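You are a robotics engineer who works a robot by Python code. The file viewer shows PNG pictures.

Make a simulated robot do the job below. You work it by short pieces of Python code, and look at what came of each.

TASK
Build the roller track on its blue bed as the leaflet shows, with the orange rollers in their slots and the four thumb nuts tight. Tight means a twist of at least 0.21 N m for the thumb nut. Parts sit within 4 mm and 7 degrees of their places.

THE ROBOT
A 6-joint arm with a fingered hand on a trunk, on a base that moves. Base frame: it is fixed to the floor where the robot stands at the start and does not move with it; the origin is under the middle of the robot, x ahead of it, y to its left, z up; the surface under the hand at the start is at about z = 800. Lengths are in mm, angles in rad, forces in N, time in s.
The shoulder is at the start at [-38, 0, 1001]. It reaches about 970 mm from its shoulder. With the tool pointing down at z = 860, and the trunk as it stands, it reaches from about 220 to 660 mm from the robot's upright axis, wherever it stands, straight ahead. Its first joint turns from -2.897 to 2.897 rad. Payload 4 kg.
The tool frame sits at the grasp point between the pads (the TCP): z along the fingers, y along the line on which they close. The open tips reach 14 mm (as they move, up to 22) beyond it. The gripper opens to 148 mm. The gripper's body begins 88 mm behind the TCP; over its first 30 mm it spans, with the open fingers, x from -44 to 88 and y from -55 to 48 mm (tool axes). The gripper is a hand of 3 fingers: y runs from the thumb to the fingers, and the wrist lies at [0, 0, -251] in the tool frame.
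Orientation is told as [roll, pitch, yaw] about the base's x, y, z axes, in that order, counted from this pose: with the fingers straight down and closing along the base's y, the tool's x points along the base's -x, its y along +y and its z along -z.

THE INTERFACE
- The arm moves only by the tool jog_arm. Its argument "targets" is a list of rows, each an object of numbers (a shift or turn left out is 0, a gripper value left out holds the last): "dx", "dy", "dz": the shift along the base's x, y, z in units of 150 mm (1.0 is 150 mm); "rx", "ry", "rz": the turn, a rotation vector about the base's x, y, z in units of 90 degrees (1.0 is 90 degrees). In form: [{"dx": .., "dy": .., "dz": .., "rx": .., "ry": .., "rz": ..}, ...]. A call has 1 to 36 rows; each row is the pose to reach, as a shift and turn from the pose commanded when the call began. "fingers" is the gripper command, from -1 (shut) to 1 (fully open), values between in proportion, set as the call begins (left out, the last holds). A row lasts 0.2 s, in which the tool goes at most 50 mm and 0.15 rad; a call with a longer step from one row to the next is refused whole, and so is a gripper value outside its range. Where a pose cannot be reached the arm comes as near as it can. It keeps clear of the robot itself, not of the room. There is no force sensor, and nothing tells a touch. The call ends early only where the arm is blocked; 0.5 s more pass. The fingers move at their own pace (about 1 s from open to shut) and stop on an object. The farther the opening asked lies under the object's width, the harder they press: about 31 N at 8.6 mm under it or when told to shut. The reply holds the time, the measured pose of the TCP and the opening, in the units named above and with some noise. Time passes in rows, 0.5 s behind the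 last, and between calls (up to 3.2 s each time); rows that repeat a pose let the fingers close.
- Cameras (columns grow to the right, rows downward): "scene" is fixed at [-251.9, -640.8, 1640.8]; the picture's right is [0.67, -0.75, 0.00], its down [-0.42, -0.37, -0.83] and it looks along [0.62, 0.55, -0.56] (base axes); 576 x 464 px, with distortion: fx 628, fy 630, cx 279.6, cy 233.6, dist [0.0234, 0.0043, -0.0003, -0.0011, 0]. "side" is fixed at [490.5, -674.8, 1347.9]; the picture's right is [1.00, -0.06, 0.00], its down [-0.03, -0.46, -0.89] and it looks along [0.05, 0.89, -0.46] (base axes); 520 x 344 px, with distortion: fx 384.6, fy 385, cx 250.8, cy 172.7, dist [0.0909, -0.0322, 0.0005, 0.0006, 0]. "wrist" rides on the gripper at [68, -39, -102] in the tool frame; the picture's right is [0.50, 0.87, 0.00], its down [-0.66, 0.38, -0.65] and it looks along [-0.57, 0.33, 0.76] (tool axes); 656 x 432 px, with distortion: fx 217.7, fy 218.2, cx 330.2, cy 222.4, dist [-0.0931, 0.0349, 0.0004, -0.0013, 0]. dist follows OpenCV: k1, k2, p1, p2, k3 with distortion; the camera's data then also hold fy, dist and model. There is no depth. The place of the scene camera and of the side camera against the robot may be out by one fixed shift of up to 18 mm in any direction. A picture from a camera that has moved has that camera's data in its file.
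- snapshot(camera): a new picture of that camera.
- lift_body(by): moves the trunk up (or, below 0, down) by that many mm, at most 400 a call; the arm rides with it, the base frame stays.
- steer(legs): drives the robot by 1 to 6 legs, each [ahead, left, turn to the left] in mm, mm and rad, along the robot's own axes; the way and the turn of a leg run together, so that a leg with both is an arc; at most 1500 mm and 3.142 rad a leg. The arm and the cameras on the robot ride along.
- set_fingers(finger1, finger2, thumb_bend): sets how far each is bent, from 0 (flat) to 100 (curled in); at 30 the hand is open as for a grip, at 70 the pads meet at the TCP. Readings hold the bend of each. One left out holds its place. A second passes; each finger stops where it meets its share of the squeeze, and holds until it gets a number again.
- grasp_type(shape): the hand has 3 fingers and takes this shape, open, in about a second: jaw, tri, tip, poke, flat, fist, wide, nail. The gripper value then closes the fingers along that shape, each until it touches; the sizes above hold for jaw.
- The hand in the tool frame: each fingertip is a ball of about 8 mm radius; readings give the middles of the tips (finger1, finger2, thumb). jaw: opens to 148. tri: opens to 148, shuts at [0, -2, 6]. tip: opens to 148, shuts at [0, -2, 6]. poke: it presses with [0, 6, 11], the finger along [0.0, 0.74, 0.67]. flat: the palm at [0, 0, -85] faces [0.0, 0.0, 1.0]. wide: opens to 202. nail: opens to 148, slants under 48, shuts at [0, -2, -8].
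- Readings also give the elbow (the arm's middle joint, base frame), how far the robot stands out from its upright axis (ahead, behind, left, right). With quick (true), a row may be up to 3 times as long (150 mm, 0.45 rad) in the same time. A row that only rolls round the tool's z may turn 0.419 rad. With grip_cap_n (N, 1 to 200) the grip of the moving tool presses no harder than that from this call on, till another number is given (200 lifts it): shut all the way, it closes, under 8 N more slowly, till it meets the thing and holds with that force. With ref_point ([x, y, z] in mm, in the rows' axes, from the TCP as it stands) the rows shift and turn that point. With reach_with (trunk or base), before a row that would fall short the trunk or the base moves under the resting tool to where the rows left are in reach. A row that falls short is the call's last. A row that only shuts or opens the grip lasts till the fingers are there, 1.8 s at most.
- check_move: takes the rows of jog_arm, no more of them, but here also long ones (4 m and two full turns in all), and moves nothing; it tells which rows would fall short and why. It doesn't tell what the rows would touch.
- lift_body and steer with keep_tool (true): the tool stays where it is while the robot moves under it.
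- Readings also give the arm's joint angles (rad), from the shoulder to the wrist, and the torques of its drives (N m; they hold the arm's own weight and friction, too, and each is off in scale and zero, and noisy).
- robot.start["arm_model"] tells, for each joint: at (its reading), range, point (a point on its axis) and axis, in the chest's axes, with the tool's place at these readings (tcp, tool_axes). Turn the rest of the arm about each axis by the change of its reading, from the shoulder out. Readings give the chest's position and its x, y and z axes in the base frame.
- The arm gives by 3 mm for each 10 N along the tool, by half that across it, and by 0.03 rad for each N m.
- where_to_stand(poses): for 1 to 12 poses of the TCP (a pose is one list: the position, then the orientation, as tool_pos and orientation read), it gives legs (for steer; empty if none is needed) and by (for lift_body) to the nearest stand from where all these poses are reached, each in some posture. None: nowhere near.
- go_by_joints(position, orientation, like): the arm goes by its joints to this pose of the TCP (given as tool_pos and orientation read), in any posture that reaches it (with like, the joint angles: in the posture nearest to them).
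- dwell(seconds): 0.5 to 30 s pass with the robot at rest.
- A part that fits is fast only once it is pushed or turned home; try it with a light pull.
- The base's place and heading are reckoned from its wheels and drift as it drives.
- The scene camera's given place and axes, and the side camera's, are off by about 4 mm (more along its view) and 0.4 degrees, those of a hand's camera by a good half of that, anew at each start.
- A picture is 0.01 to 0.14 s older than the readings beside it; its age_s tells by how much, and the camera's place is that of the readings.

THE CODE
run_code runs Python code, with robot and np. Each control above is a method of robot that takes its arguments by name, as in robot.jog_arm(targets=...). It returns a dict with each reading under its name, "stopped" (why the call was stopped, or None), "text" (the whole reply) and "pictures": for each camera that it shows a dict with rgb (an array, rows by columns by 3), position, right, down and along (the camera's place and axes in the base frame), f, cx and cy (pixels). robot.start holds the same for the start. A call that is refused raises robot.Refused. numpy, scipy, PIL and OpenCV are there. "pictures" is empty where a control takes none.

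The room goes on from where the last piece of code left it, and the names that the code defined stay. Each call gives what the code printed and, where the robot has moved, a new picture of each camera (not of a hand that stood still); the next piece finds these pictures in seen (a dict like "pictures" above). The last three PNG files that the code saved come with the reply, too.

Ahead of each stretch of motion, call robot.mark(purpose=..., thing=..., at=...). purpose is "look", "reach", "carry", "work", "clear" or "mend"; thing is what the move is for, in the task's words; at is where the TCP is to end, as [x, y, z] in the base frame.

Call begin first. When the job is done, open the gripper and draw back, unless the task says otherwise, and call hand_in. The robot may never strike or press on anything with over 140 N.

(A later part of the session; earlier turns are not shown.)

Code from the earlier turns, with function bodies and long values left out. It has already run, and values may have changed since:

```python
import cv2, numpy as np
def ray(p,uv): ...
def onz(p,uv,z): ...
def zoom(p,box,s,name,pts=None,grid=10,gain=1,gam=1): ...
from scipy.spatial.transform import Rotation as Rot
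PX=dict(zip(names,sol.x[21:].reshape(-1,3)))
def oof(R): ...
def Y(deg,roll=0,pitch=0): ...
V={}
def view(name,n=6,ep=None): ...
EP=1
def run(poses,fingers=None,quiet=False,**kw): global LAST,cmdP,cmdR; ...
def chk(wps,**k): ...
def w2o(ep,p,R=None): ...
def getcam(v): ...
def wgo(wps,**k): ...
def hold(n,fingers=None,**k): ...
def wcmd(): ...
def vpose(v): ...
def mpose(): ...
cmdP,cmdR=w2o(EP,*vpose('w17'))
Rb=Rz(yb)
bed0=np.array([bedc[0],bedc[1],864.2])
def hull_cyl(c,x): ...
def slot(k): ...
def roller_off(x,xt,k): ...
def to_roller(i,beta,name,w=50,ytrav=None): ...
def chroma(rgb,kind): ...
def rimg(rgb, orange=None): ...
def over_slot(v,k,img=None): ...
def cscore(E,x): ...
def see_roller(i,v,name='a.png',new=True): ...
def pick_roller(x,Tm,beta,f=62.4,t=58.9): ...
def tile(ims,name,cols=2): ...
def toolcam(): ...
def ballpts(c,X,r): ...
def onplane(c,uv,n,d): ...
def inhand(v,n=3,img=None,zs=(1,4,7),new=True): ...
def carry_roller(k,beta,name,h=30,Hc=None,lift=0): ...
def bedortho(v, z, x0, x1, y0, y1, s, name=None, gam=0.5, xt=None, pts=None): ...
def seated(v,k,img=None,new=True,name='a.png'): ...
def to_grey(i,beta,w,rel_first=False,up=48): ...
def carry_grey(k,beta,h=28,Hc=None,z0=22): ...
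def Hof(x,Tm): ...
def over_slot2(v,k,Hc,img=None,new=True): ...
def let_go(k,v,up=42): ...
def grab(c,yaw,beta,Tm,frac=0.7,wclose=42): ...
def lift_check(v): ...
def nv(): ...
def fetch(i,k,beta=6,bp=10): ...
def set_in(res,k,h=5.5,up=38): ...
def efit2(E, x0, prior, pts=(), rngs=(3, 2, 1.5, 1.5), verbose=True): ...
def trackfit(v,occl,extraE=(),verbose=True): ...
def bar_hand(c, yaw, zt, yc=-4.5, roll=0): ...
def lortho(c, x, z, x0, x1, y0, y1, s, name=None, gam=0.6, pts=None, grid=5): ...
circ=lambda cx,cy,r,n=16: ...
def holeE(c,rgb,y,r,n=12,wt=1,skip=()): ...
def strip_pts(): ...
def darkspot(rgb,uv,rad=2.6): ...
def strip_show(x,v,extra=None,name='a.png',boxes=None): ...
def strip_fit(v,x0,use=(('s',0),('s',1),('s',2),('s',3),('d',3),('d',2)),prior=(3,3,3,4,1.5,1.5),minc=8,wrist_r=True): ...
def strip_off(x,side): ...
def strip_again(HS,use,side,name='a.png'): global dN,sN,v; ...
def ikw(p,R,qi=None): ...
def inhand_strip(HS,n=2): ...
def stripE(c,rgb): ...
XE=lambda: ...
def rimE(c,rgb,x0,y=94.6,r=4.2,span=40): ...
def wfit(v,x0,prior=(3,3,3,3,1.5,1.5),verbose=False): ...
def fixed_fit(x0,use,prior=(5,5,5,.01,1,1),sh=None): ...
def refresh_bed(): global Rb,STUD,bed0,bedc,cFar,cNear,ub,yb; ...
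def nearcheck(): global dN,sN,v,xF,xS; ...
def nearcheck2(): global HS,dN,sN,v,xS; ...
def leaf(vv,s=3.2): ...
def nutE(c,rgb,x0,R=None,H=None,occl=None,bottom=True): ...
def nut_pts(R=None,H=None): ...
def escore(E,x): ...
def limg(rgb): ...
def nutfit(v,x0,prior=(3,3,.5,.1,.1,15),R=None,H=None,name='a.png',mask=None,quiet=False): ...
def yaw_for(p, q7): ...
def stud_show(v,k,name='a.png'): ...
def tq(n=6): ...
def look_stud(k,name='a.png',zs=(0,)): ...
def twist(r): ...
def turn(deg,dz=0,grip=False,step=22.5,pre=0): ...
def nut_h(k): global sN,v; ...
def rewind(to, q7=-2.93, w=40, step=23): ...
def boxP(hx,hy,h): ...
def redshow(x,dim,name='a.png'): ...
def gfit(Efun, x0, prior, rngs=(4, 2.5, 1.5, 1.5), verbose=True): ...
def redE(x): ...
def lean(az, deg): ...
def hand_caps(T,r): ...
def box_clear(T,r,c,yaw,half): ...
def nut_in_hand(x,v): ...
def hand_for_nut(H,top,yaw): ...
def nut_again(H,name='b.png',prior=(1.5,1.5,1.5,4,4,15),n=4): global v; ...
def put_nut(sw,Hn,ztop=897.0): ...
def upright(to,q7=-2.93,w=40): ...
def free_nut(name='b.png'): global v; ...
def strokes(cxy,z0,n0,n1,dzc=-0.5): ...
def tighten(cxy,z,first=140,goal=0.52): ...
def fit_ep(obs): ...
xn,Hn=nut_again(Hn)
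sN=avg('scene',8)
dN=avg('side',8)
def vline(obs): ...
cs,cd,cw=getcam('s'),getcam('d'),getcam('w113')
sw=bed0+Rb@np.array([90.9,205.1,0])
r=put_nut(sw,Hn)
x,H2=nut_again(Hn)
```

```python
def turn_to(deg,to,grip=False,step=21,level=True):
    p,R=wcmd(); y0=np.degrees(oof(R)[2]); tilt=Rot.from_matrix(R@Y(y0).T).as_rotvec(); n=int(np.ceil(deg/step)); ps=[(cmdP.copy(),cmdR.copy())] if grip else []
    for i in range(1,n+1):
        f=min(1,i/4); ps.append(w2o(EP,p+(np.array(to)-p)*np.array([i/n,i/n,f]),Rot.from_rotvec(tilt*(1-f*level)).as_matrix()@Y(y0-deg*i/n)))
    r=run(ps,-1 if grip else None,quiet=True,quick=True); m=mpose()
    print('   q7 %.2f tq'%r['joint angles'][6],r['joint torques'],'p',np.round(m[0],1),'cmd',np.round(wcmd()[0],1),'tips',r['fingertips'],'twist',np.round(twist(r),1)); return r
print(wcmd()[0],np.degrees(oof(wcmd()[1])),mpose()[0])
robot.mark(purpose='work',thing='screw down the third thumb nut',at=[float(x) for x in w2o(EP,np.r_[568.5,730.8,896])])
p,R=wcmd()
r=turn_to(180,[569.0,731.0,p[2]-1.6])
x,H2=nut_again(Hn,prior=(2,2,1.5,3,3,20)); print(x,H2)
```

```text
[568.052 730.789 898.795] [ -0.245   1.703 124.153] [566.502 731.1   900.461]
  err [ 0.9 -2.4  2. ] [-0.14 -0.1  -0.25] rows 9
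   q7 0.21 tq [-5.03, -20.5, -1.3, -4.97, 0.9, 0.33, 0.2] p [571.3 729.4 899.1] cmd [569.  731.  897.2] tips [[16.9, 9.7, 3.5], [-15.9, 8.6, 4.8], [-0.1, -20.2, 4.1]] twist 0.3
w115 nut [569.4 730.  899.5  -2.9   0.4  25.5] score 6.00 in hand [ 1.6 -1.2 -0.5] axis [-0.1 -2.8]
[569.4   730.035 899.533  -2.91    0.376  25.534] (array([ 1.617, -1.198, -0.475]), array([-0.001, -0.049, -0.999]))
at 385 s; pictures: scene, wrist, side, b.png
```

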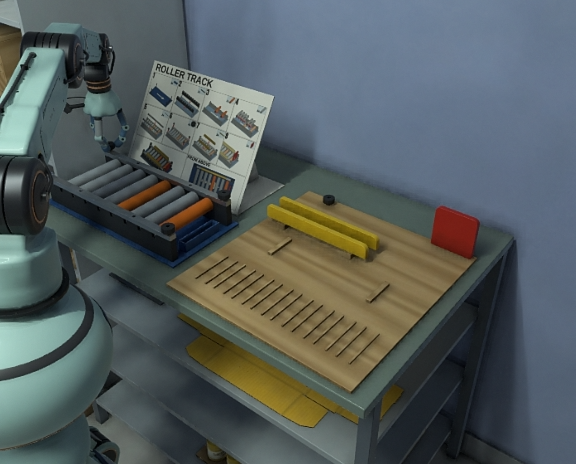

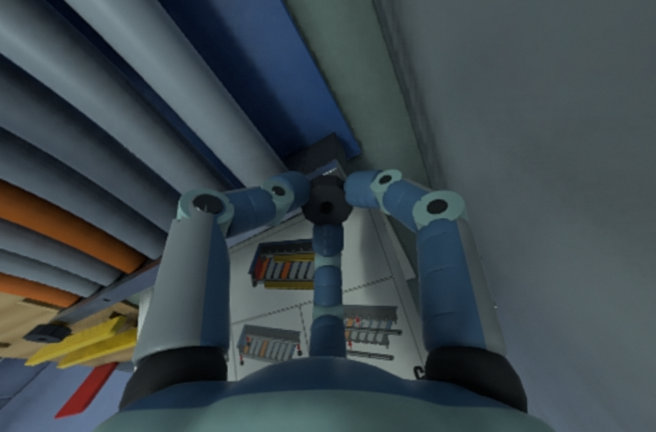

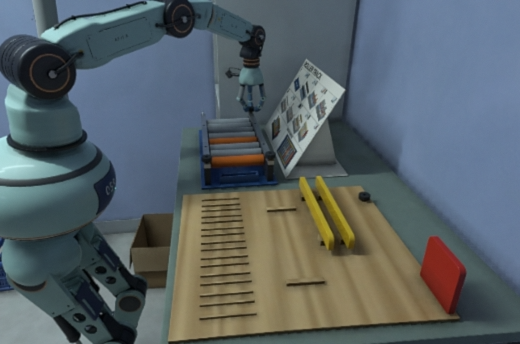

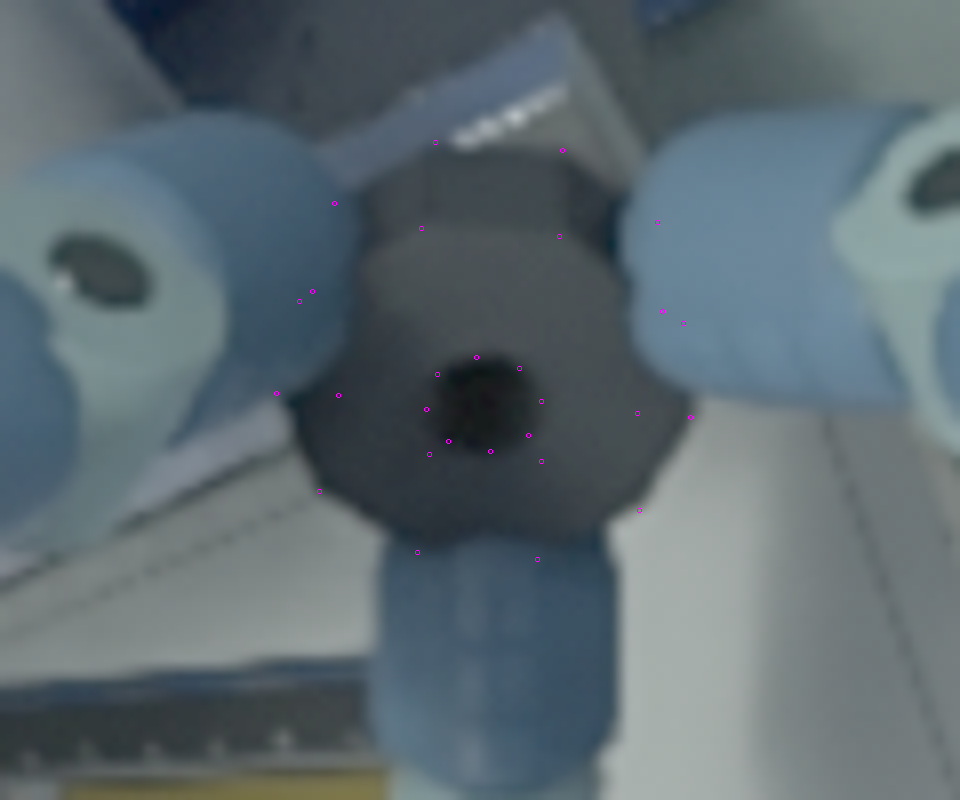

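```python
def strokes2(cxy,z0,deg,n,done):
    for i in range(n):
        z=z0-done/360*1.25
        r=rewind([cxy[0],cxy[1],z-0.3]); x,Tm=free_nut()
        r=turn(deg,dz=-deg/360*1.25,grip=True,pre=.3); done+=deg
        if r['joint torques'][6]>0.3 or twist(r)<-8: print('snug early'); break
    return r,done
r,done=strokes2([569.0,730.3],900.3,185,2,180)
```

```text
err [-1.1 -1.7 -1.3] [-0.05 -0.03  0.09] rows 9
   q7 -2.93 [-2.25, -23.51, -1.32, -6.72, -0.12, -0.1, 0.17] w 40.5
w116 nut [569.9 729.2 900.1   0.1   0.2  23.1] score 7.60 in hand [ 1.4 -1.  -1. ] axis [ 0.1 -0.1]
  err [ 0.5 -0.5 -1.8] [-0.16  0.04 -0.49] rows 10
   q7 0.30 tq [-4.4, -23.94, -1.34, -6.67, 0.6, 0.53, 0.18] z 897.0 cmd 898.4 tips [[15.9, 9.2, 5.6], [-14.5, 10.4, 5.1], [-0.7, -20.8, 4.7]] twist -2.5
  err [-1.2  0.3 -0.7] [-0.26  0.17  0.26] rows 10
   q7 -2.94 [-2.22, -23.49, -1.19, -6.74, -0.15, -0.14, 0.15] w 40.0
w117 nut [569.6 728.2 898.3   0.1   0.3  17.5] score 7.96 in hand [ 2.1 -0.1 -0.8] axis [0.4 0.2]
  err [ 0.1 -1.6 -1.4] [ 0.    0.   -0.61] rows 10
   q7 0.30 tq [-4.37, -23.87, -1.21, -6.7, 0.6, 0.01, 0.1] z 896.1 cmd 897.8 tips [[16.5, 11.1, 5.1], [-16.2, 10.2, 4.4], [0.0, -18.2, 6.2]] twist 0.5
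at 397 s; pictures: scene, wrist, side, b.png
```

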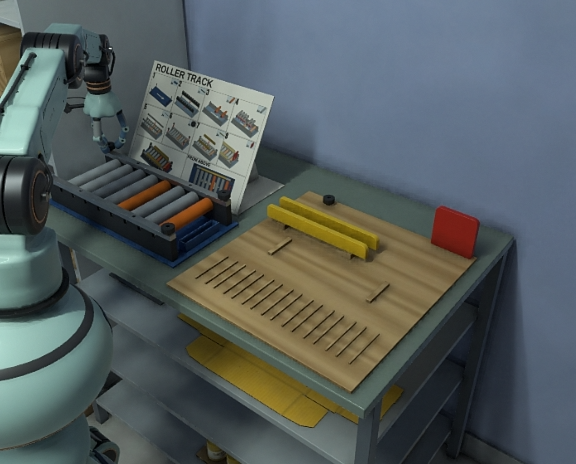

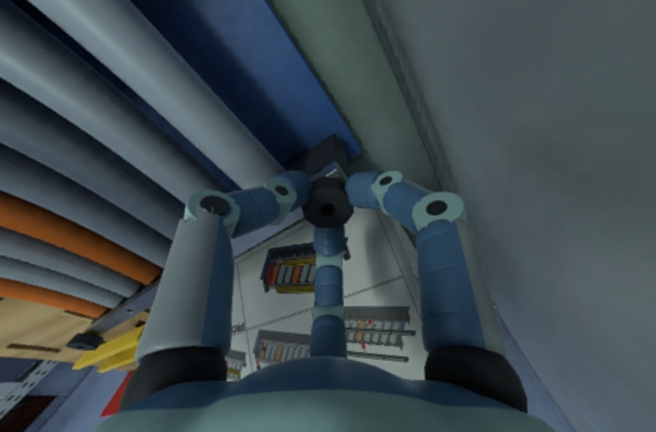

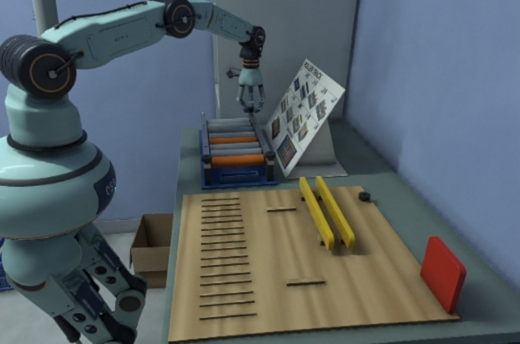

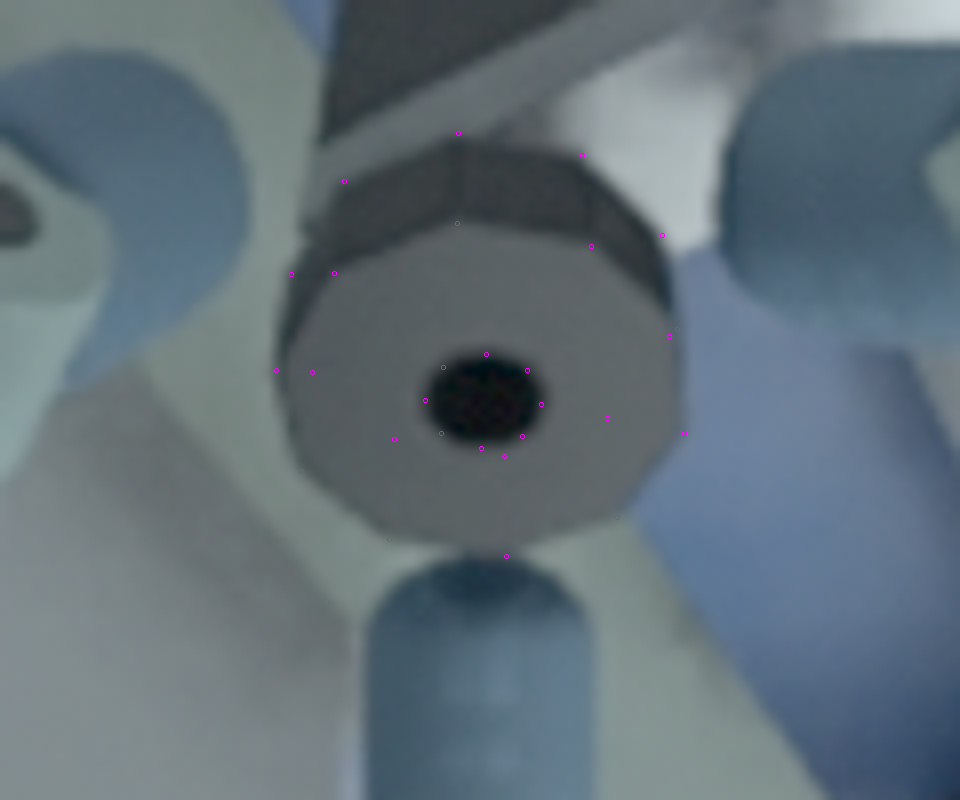

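```python
r,done=strokes2([569.6,730.0],901.3,185,5,done); print(done)
```

```text
err [-0.7 -0.3  0.8] [ 0.08 -0.01 -0.1 ] rows 10
   q7 -2.94 [-2.59, -23.08, -1.22, -6.67, -0.14, -0.1, 0.17] w 39.2
w118 nut [570.3 728.5 899.3   0.1   0.2  16. ] score 7.89 in hand [1.3 0.1 0.7] axis [ 0.2 -0. ]
  err [-1.  -1.8 -1.5] [-0.14  0.12  0.18] rows 10
   q7 0.29 tq [-2.59, -24.53, -1.34, -6.77, -0.05, 0.45, 0.14] z 896.3 cmd 898.1 tips [[17.3, 10.0, 4.9], [-16.6, 9.8, 5.1], [-0.3, -18.4, 5.0]] twist -0.5
  err [-0.  -2.  -0.7] [-0.24  0.04 -0.22] rows 10
   q7 -2.92 [-2.16, -23.3, -1.3, -6.71, -0.22, -0.17, 0.18] w 41.2
w119 nut [569.6 728.8 898.3   0.1   0.2  15.8] score 7.61 in hand [-0.4 -0.3  0. ] axis [0.3 0.1]
  err [-0.5  0.9 -1.5] [ 0.01 -0.13 -0.17] rows 10
   q7 0.31 tq [-0.2, -23.97, -1.33, -5.99, -0.74, 0.57, 0.18] z 897.5 cmd 897.5 tips [[15.6, 10.2, 4.6], [-16.3, 10.9, 5.5], [-0.7, -18.4, 5.0]] twist -0.9
  err [-0.6 -0.3 -0.1] [-0.16  0.03 -0.11] rows 10
   q7 -2.93 [-2.18, -23.67, -1.32, -6.46, -0.22, -0.21, 0.19] w 39.2
w120 nut [570.  728.7 898.1   0.2   0.2  16.8] score 7.90 in hand [ 1.6 -0.8 -0.7] axis [ 0.5 -0.1]
  err [ 0.1 -1.2 -1.8] [-0.04  0.18 -0.35] rows 10
   q7 0.30 tq [-2.43, -24.74, -1.16, -6.62, 0.04, 0.43, 0.21] z 895.4 cmd 896.9 tips [[15.9, 10.5, 4.2], [-15.1, 10.8, 4.7], [-0.1, -19.1, 5.3]] twist -0.8
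  err [-1.9 -1.4 -0.2] [-0.02  0.13  0.11] rows 10
   q7 -2.94 [-2.16, -23.4, -1.29, -6.85, -0.15, -0.1, 0.19] w 38.4
w121 nut [569.6 730.  897.8   0.2   0.3  12.4] score 7.47 in hand [ 0.8 -0.9  0.1] axis [ 0.3 -0. ]
  err [-0.3  0.3 -0.1] [-0.07 -0.11 -0.19] rows 10
   q7 0.30 tq [-0.52, -24.49, -1.28, -6.12, -0.59, 0.65, 0.17] z 895.5 cmd 896.2 tips [[15.9, 9.8, 5.1], [-14.9, 10.9, 4.5], [-0.4, -19.5, 5.6]] twist -1.9
  err [-1.4 -1.9 -0.6] [-0.09 -0.07 -0.13] rows 10
   q7 -2.93 [-2.2, -23.88, -1.2, -6.53, -0.2, -0.21, 0.19] w 40.7
w122 nut [568.4 729.2 897.3   0.2   0.3  14.8] score 7.12 in hand [ 0.7 -0.7 -0.4] axis [ 0.4 -0. ]
  err [-0.8 -0.5 -1.7] [ 0.09 -0.15 -0.08] rows 10
   q7 0.30 tq [-2.09, -24.67, -1.21, -6.61, -0.22, 0.33, 0.19] z 895.3 cmd 895.6 tips [[16.3, 10.2, 5.0], [-15.1, 10.0, 5.3], [-0.4, -19.4, 4.4]] twist -1.0
1475
at 430 s; pictures: scene, wrist, side, b.png
```

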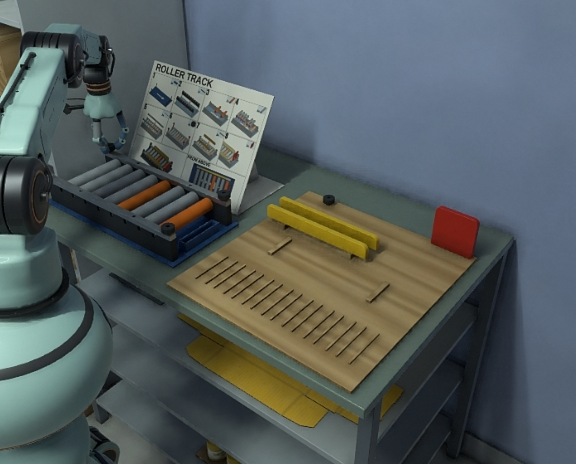

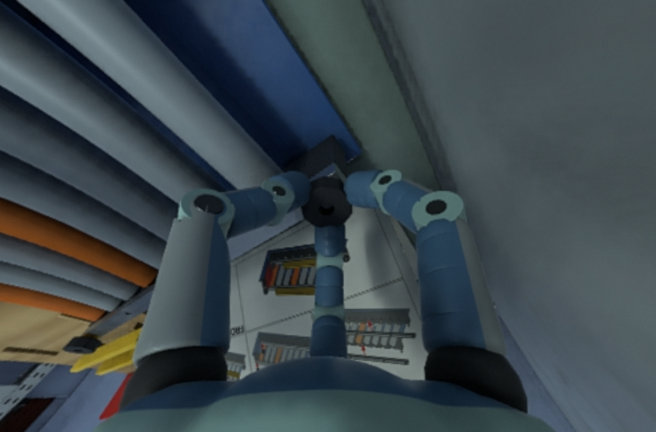

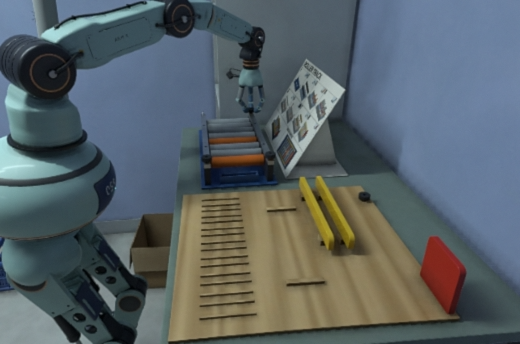

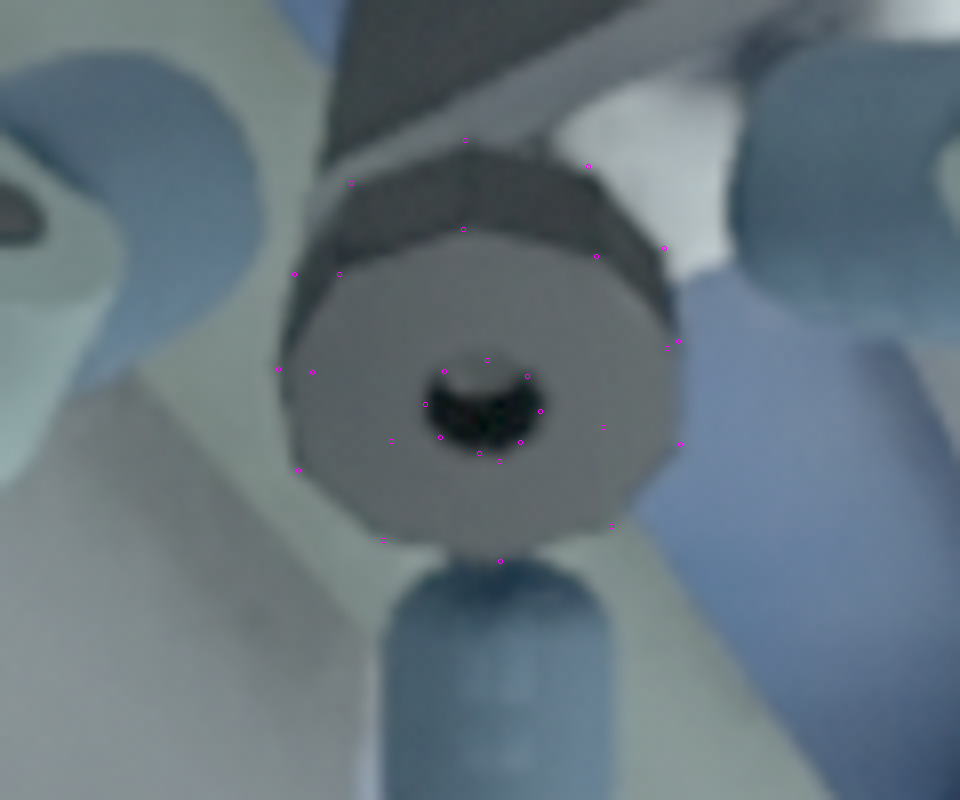

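```python
def tighten2(cxy,z,first=80,goal=0.56,qmax=0.36):
    r=rewind([cxy[0],cxy[1],z]); x,Tm=free_nut(); done=first
    r=turn(first,dz=-first/300,grip=True)
    while True:
        t=r['joint torques'][6]; tw=twist(r)
        if t>=goal: print('tight after',done); return r,True
        if t>0.33: a=float(np.clip((0.68-t)/0.0125,10,28))
        elif tw<-8: a=32
        else: a=45
        room=np.degrees(qmax-r['joint angles'][6])
        if room<12: print('stroke end',done); return r,False
        a=min(a,room); r=turn(a,dz=-a/400); done+=a
r,ok=tighten2([569.6,730.0],896.2,first=85)
```

```text
err [-1.3 -0.3  1. ] [0.05 0.03 0.15] rows 10
   q7 -2.94 [-2.66, -23.14, -1.21, -6.61, -0.28, -0.12, 0.17] w 41.0
w123 nut [570.2 728.5 896.1   0.2   0.3  10.7] score 6.97 in hand [ 1.5 -1.1  0.7] axis [ 0.2 -0.2]
  err [-0.6  0.2 -1.6] [0.21 0.02 0.07] rows 5
   q7 -1.45 tq [0.41, -24.03, -1.31, -6.23, -0.92, 0.91, 0.33] z 893.8 cmd 895.9 tips [[17.4, 9.0, 5.3], [-11.7, 13.7, 4.2], [-0.6, -20.9, 4.6]] twist -7.7
  err [ 1.5  0.7 -0.8] [-0.06 -0.05  0.2 ] rows 2
   q7 -0.67 tq [-2.2, -22.78, -1.37, -4.7, 0.52, 1.54, 0.72] z 894.4 cmd 895.8 tips [[19.9, 5.6, 4.9], [-8.9, 15.0, 4.1], [-0.6, -20.9, 4.6]] twist -14.7
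tight after 130
at 437 s; pictures: scene, wrist, side, b.png
```

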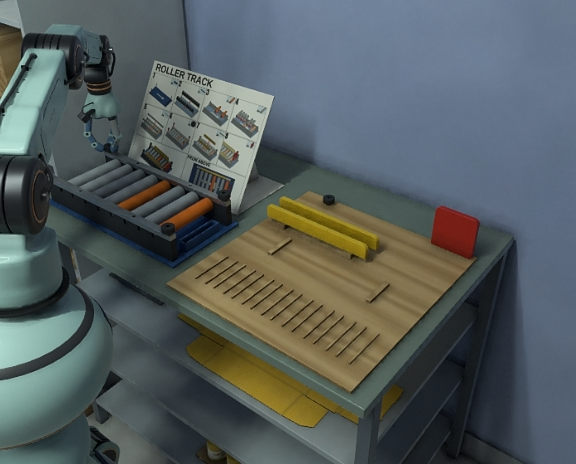

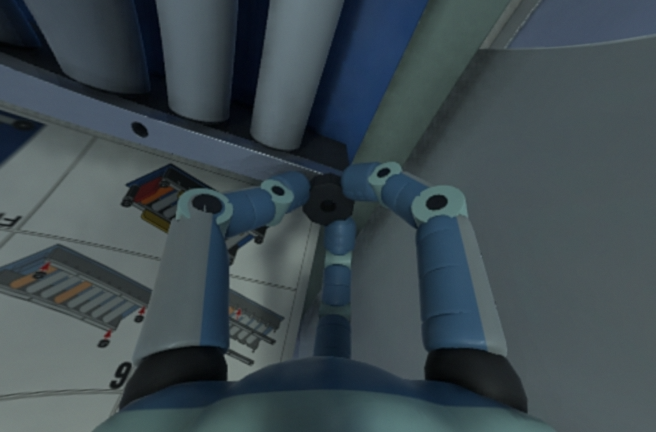

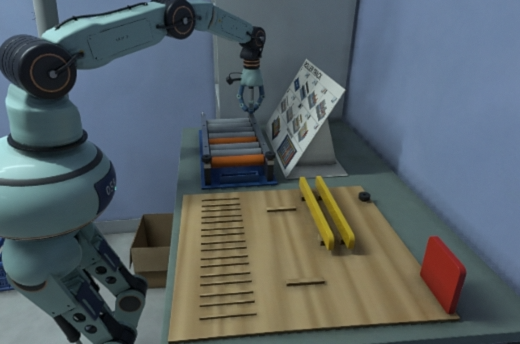

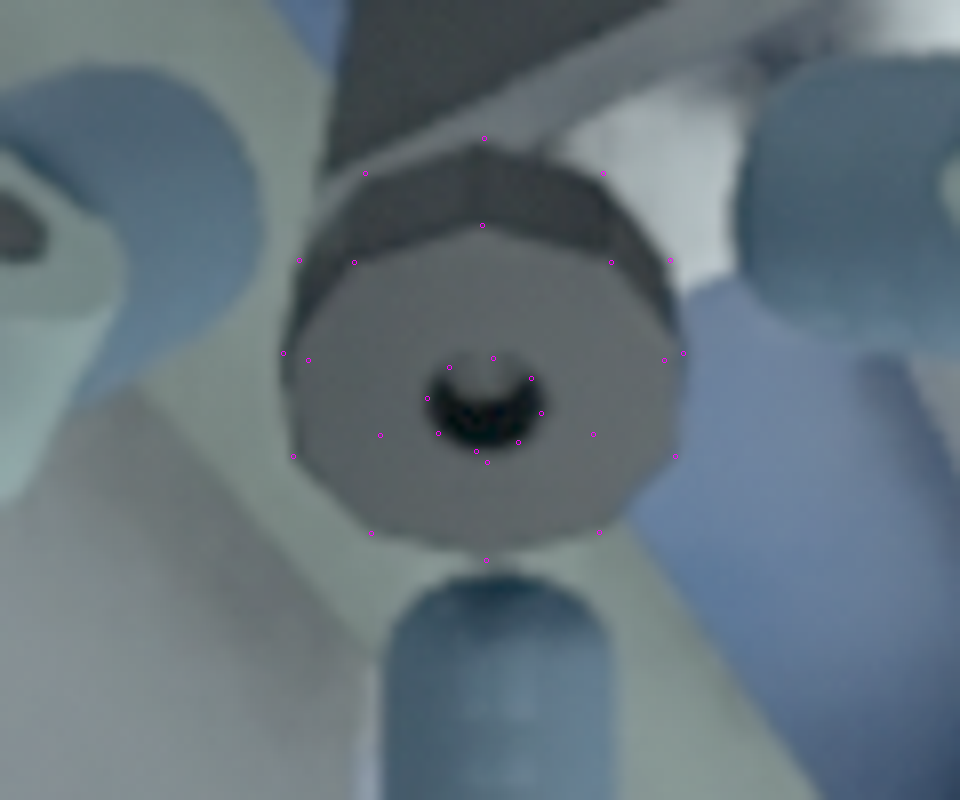

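```python
print(PX['nut1'],np.degrees(oof(wcmd()[1])))
```

```text
[836.785 192.022 826.566] [ 0.     0.    -5.538]
at 437 s; pictures: none, as the robot has not moved
```

```python
Rg=lean(-3,12)@Y(-33); cg=np.r_[PX['nut1'][:2],821.4]; pg=cg-Rg@[0,-1.2,5.5]; ph=pg-Rg[:,2]*52
p,R=wcmd()
wps=[(p+[0,-2,50],R),(np.array([600,420,975.]),Y(-18)),(np.array([770,220,935.]),lean(-3,8)@Y(-30)),(ph,Rg)]
print(chk([w2o(EP,a,b) for a,b in wps+[(pg,Rg)]]))
robot.mark(purpose='clear',thing='third thumb nut',at=[float(x) for x in w2o(EP,wps[0][0])])
r=hold(2,fingers=42,quiet=True)
robot.mark(purpose='reach',thing='fourth thumb nut',at=[float(x) for x in w2o(EP,pg)])
r=wgo(wps,blend=30)
v=nv(); view(v,4); x1,_=nutfit(v,np.r_[PX['nut1'],0,0,0],prior=(4,4,.7,.1,.1,15),name='b.png')
```

```text
every row is in reach
  err [-0.9 -0.8 -0.6] [-0.11  0.01 -0.37] rows 2
t 442.8 stopped: None | pos [828.2, 196.4, 879.0] ori [0.106, -0.179, -0.577] w 42.8 
  tips [[24.4, 13.6, 5.7], [-25.6, 14.9, 6.1], [-0.4, -28.4, 5.5]] bend [59.0, 58.0, 58.0] 
  q [0.056, 1.215, 0.0, 0.621, 0.009, 1.0, -1.051] tq [-0.36, -23.66, -1.28, -6.66, -0.29, -0.34, 0.17] 
  base [86.4, 232.4, 0.008] chest [37.2, 231.0, 1155.7] [0.995, 0.0094, -0.099] travel [-300.0, 17.0] out [804.0, 260.0, 334.0, 260.0]
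  err [ 2.5 -2.1  1.2] [ 0.07  0.09 -0.14] rows 18
w124 nut [835.8 192.4 827.2  -0.   -0.   36.2] score 6.49 in hand [ 3.2 -0.5 52.5] axis [-10.3   5.9]
at 443 s; pictures: scene, wrist, side, b.png
```

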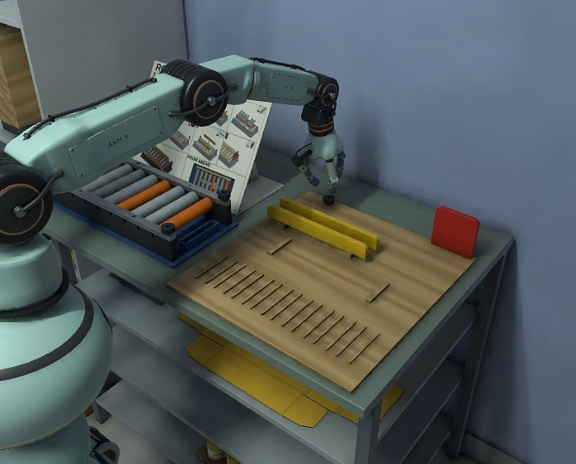

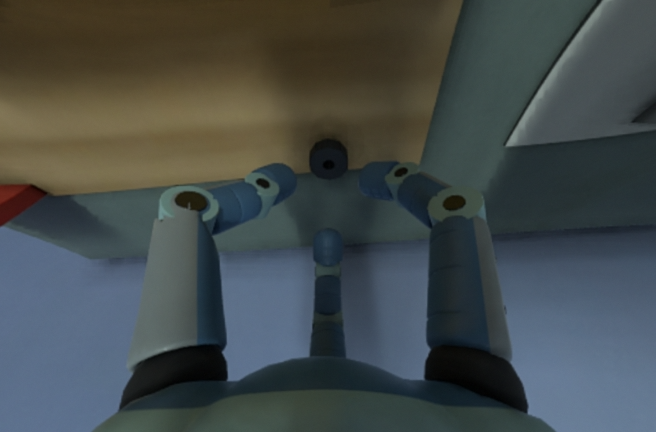

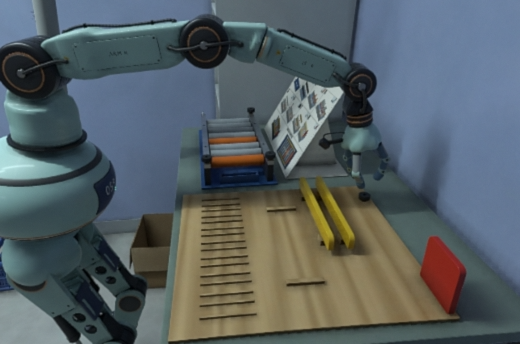

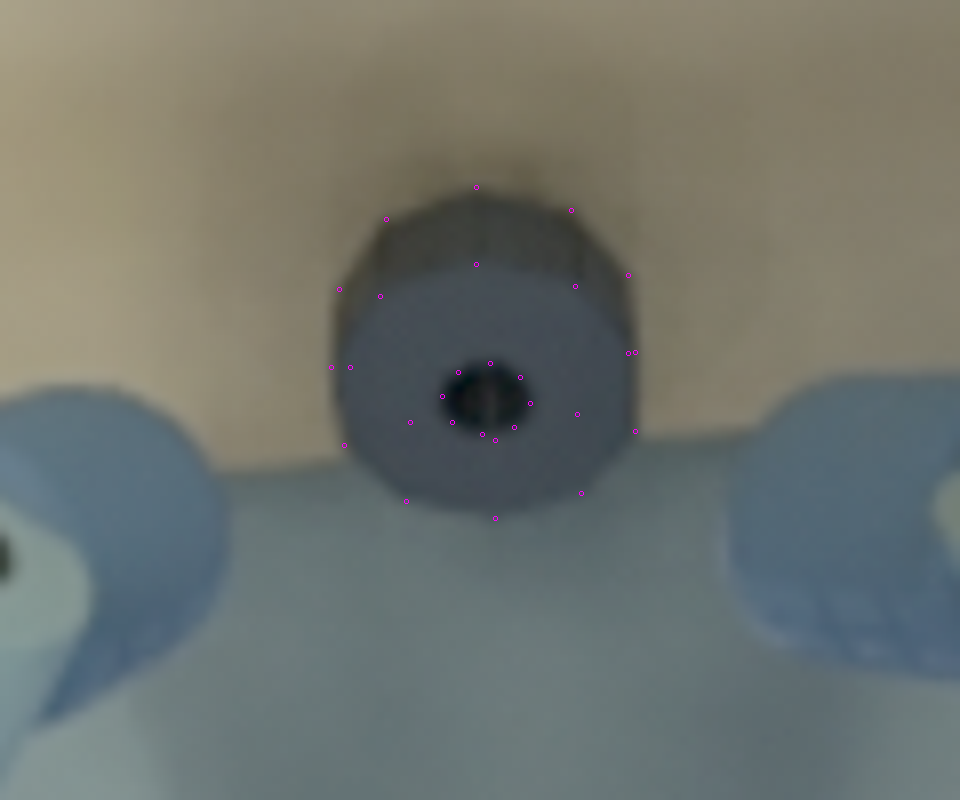

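```python
cg=np.r_[x1[:2],821.6]; pg=cg-Rg@[0,-1.2,5.5]; Tm=vpose(v); e=Tm[0]-wcmd()[0]; print(pg,e)
r=wgo([(pg-e*0.5-Rg[:,2]*14,Rg),(pg-e*0.5+[0,0,.6],Rg)],v=18,blend=4)
v=nv(); view(v,4); x1,_=nutfit(v,np.r_[x1[:3],0,0,0],prior=(3,3,.7,.1,.1,15),name='b.png'); print(vpose(v)[0],pg)
```

```text
[835.304 193.459 827.105] [ 2.356 -1.943  1.467]
t 444.2 stopped: None | pos [831.5, 198.7, 826.7] ori [0.106, -0.179, -0.577] w 42.8 
  tips [[24.4, 13.6, 5.7], [-25.6, 14.9, 6.1], [-0.4, -28.4, 5.5]] bend [59.0, 58.0, 58.0] 
  q [0.052, 1.353, 0.0, 0.48, 0.007, 1.002, -1.047] tq [-0.41, -24.08, -1.32, -6.62, -0.18, -0.31, 0.18] 
  base [86.4, 232.4, 0.008] chest [37.2, 231.1, 1155.7] [0.995, 0.0094, -0.0991] travel [-300.0, 17.0] out [809.0, 260.0, 334.0, 260.0]
  err [-2.8 -0.7 -0.3] [ 0.07  0.09 -0.14] rows 5
w125 nut [834.4 191.4 826.5   0.    0.    0.1] score 6.15 in hand [-3.   0.5  0.7] axis [-10.2   5.8]
[831.472 192.624 826.523] [835.304 193.459 827.105]
at 444 s; pictures: scene, wrist, side, b.png
```

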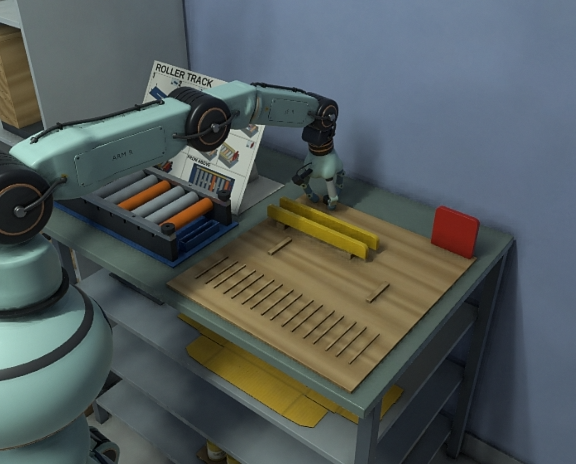

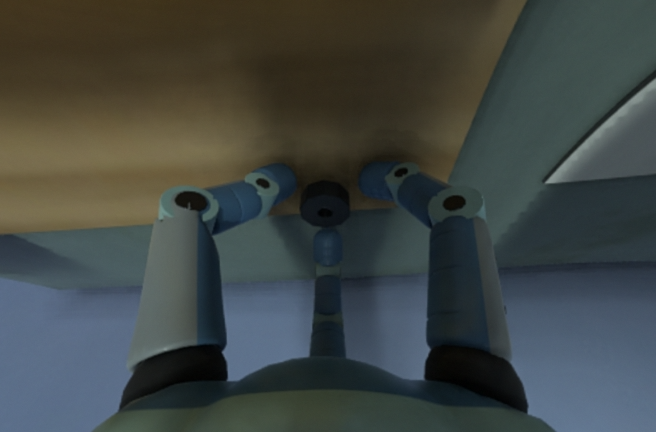

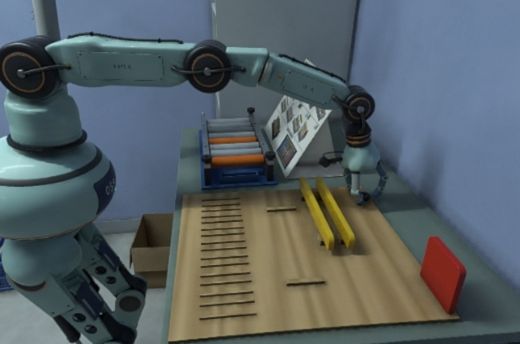

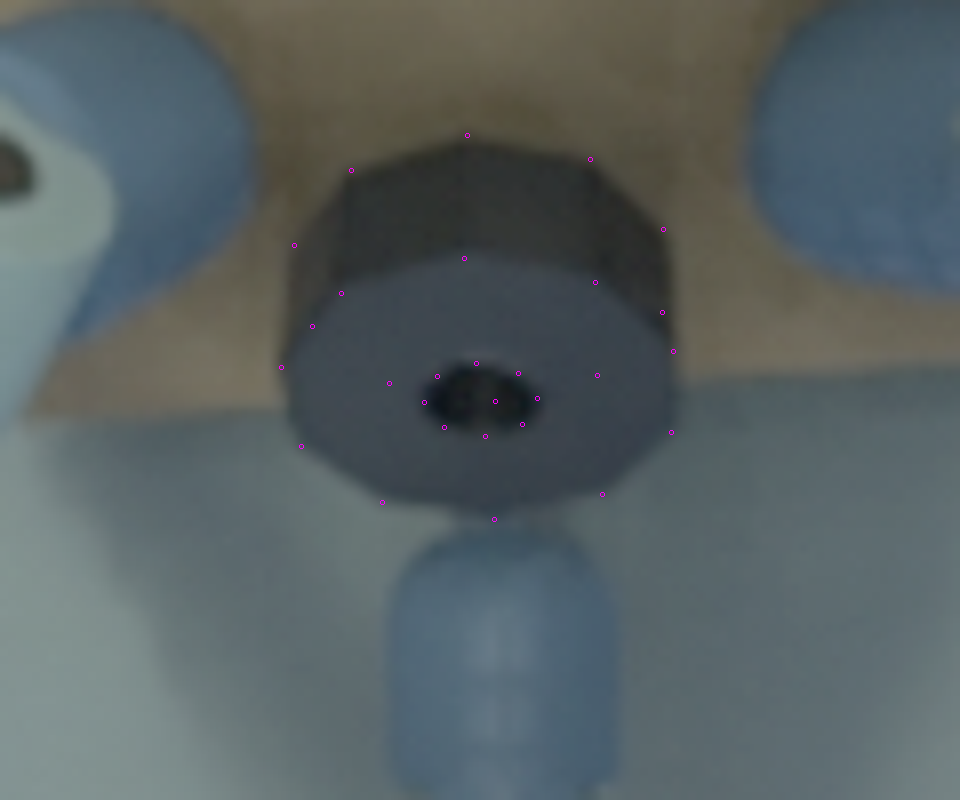

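```python
p,R=wcmd(); p1=p+[3.6,-0.8,0.2]
r=run([w2o(EP,p1,R),w2o(EP,p1,R),w2o(EP,p1,R),w2o(EP,p1,R)],-1)
robot.mark(purpose='carry',thing='fourth thumb nut to the near-left stud',at=[float(x) for x in w2o(EP,np.r_[PX['stNL_t'][:2],897])])
v=nv(); view(v,4); x1,_=nutfit(v,np.r_[x1[:3]+[1,0,0],0,0,0],prior=(3,3,1.5,6,6,15),name='b.png'); Hn=nut_in_hand(x1,v); print(Hn)
```

```text
t 445.5 stopped: None | pos [835.4, 197.7, 826.7] ori [0.106, -0.179, -0.577] w 28.2 
  tips [[13.3, 9.2, 5.4], [-17.7, 10.0, 4.4], [0.7, -21.2, 4.7]] bend [65.0, 65.0, 62.0] 
  q [0.052, 1.391, 0.0, 0.401, 0.007, 1.042, -1.047] tq [-0.17, -24.2, -1.32, -6.94, -0.15, -0.32, 0.14] 
  base [86.4, 232.4, 0.008] chest [37.3, 231.0, 1155.7] [0.995, 0.0094, -0.0992] travel [-300.0, 17.0] out [806.0, 260.0, 334.0, 260.0]
  err [-2.5 -0.9 -0.5] [ 0.07  0.09 -0.14] rows 4
w126 nut [834.8 192.2 829.   -6.3   2.2   0.5] score 5.83 in hand [-0.6 -1.1 -1.9] axis [-6.2  0.6]
(array([-0.596, -1.056, -1.937]), array([-0.108,  0.011, -0.994]))
at 445 s; pictures: scene, wrist, side, b.png
```

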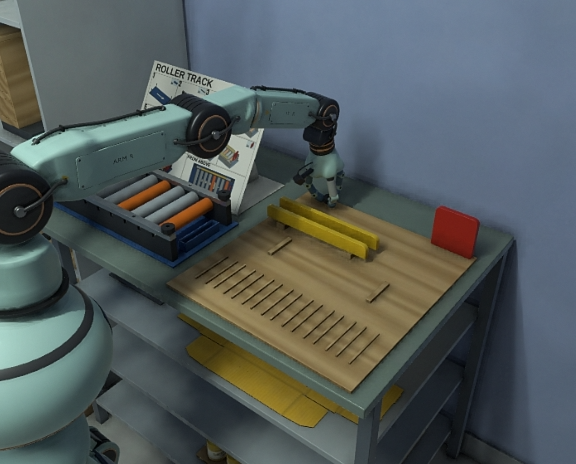

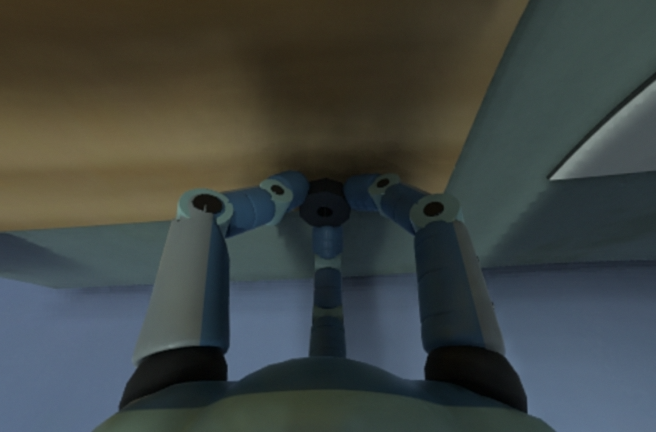

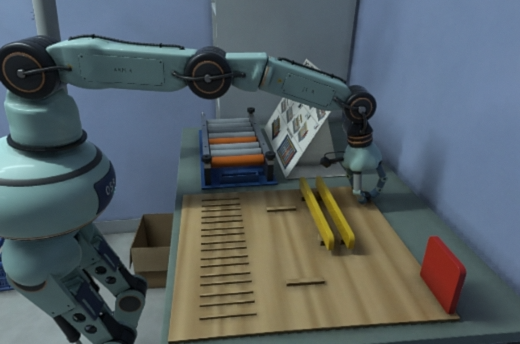

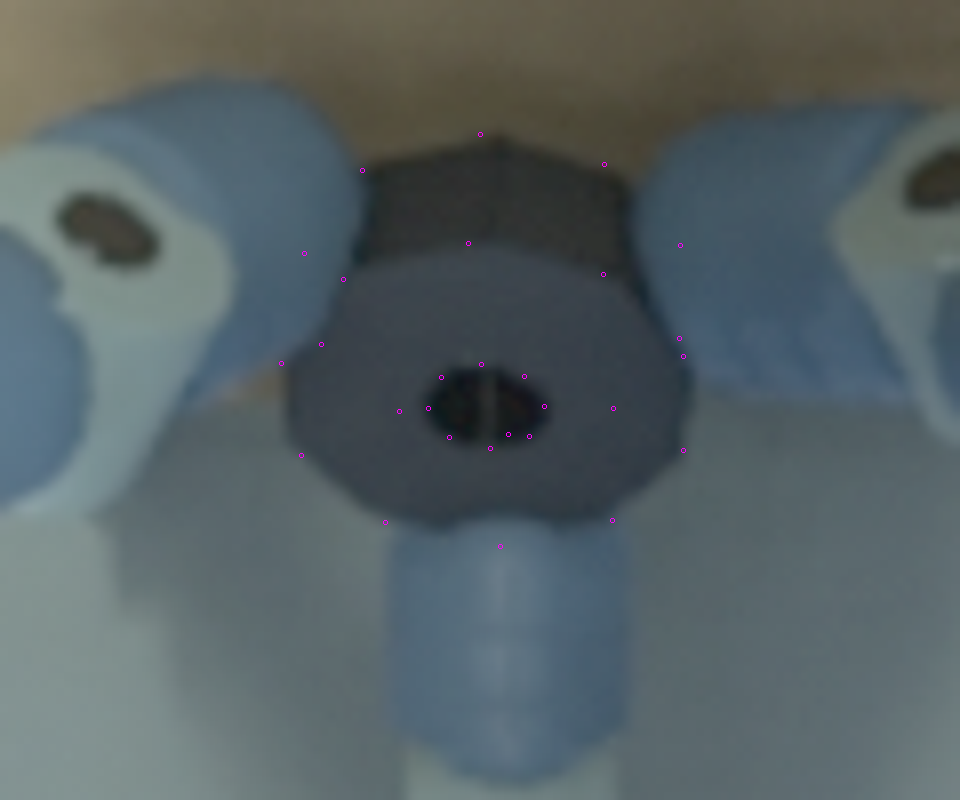

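```python
Hn=(np.array([-0.8,-0.6,-1.0]),np.array([-0.15,0.06,-0.987])); 
st=PX['stNL_t']; yw=yaw_for(np.r_[st[:2],900],-2.75)[0]; print(yw)
ph,Rh=hand_for_nut(Hn,np.r_[st[:2],937],yw)
p,R=wcmd()
wps=[(p+[-10,0,55],R),(np.array([740,230,950.]),Y(5)),(np.array([500,520,975.]),Y(85)),(ph+[6,-14,14],Rh),(ph,Rh)]
print(chk([w2o(EP,a,b) for a,b in wps]), ikw(ph,Rh,np.array([-1,.8,1.4,0,.8,-2.7])))
r=wgo(wps,blend=30)
x,Hn=nut_again(Hn,prior=(2,2,2,6,6,15)); stud_show(v,'NL')
```

```text
128.61841748672234
every row is in reach (array([-0.921,  0.749,  1.484,  0.106,  0.873, -2.966]), np.float64(1.8444788524856418e-12))
t 450.9 stopped: None | pos [379.6, 711.9, 933.9] ori [0.059, -0.149, 2.245] w 28.0 
  tips [[15.1, 9.6, 4.6], [-16.0, 10.0, 4.4], [0.7, -21.2, 4.7]] bend [65.0, 65.0, 62.0] 
  q [-0.927, 0.744, 0.0, 1.499, 0.105, 0.862, -2.955] tq [-2.79, -19.71, -1.29, -5.66, 0.09, -0.16, 0.19] 
  base [86.4, 232.4, 0.008] chest [37.3, 231.1, 1155.7] [0.995, 0.0094, -0.0993] travel [-300.0, 17.0] out [418.0, 260.0, 526.0, 260.0]
  err [-2.8 -2.9 -2. ] [ 0.01 -0.09 -0.38] rows 25
w127 nut [387.4 716.1 936.5   4.1   4.2  14. ] score 8.20 in hand [-0.6 -1.4 -1.2] axis [-2.9  1.3]
stud in bed [-90.342 205.247  25.28 ]
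at 451 s; pictures: scene, wrist, side, b.png, a.png
```

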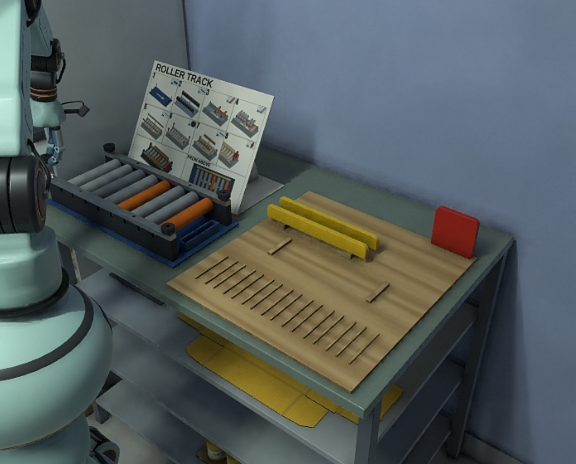

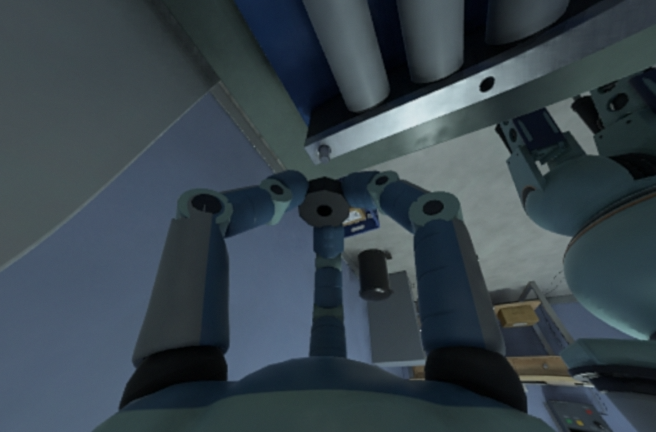

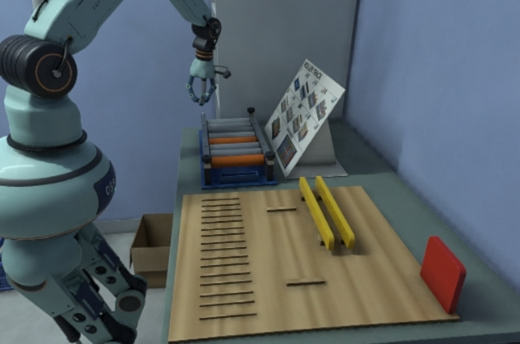

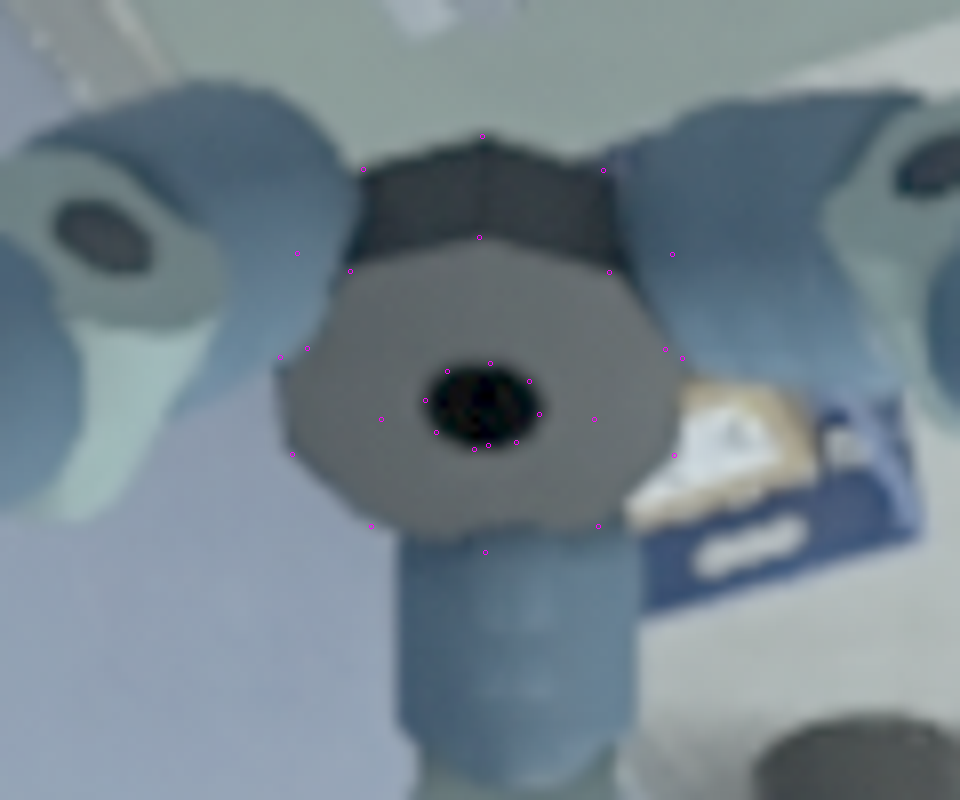

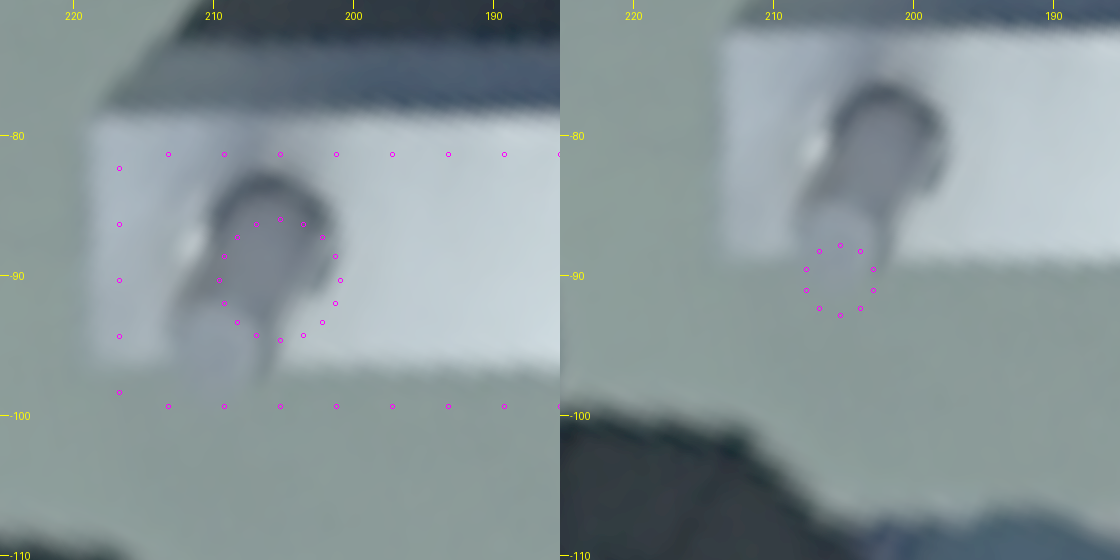

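```python
i1=bedortho(v,12.2,-110,-70,80,225,8,pts=circ(-90.2,94.6,4.3)+circ(-90.3,205.2,4.3)); i1.save('a.png')
cw2=getcam(v)
print('front',vline([(cd,(211.5,25)),(cd,(215.3,115)),(cw,(311,255)),(cw,(302.5,352)),(cw2,(210,92)),(cw2,(100,195)),(cw2,(5,268))]))
print('front w',vline([(cw,(311,255)),(cw,(302.5,352)),(cw2,(210,92)),(cw2,(100,195)),(cw2,(5,268))]))
zoom(V[v],(0,0,330,300),3,'b.png',gain=1.8,grid=20)
print(Rb.T@(cw2['position']-bed0))
```

```text
front (array([441.971, 818.169]), array([-7.727, -9.826, -2.08 , -0.785,  5.966,  6.222,  7.117]))
front w (array([449.529, 811.741]), array([-0.615,  0.625, -0.447, -0.204,  0.643]))
[-10.427 160.576 159.097]
at 451 s; pictures: a.png, b.png
```

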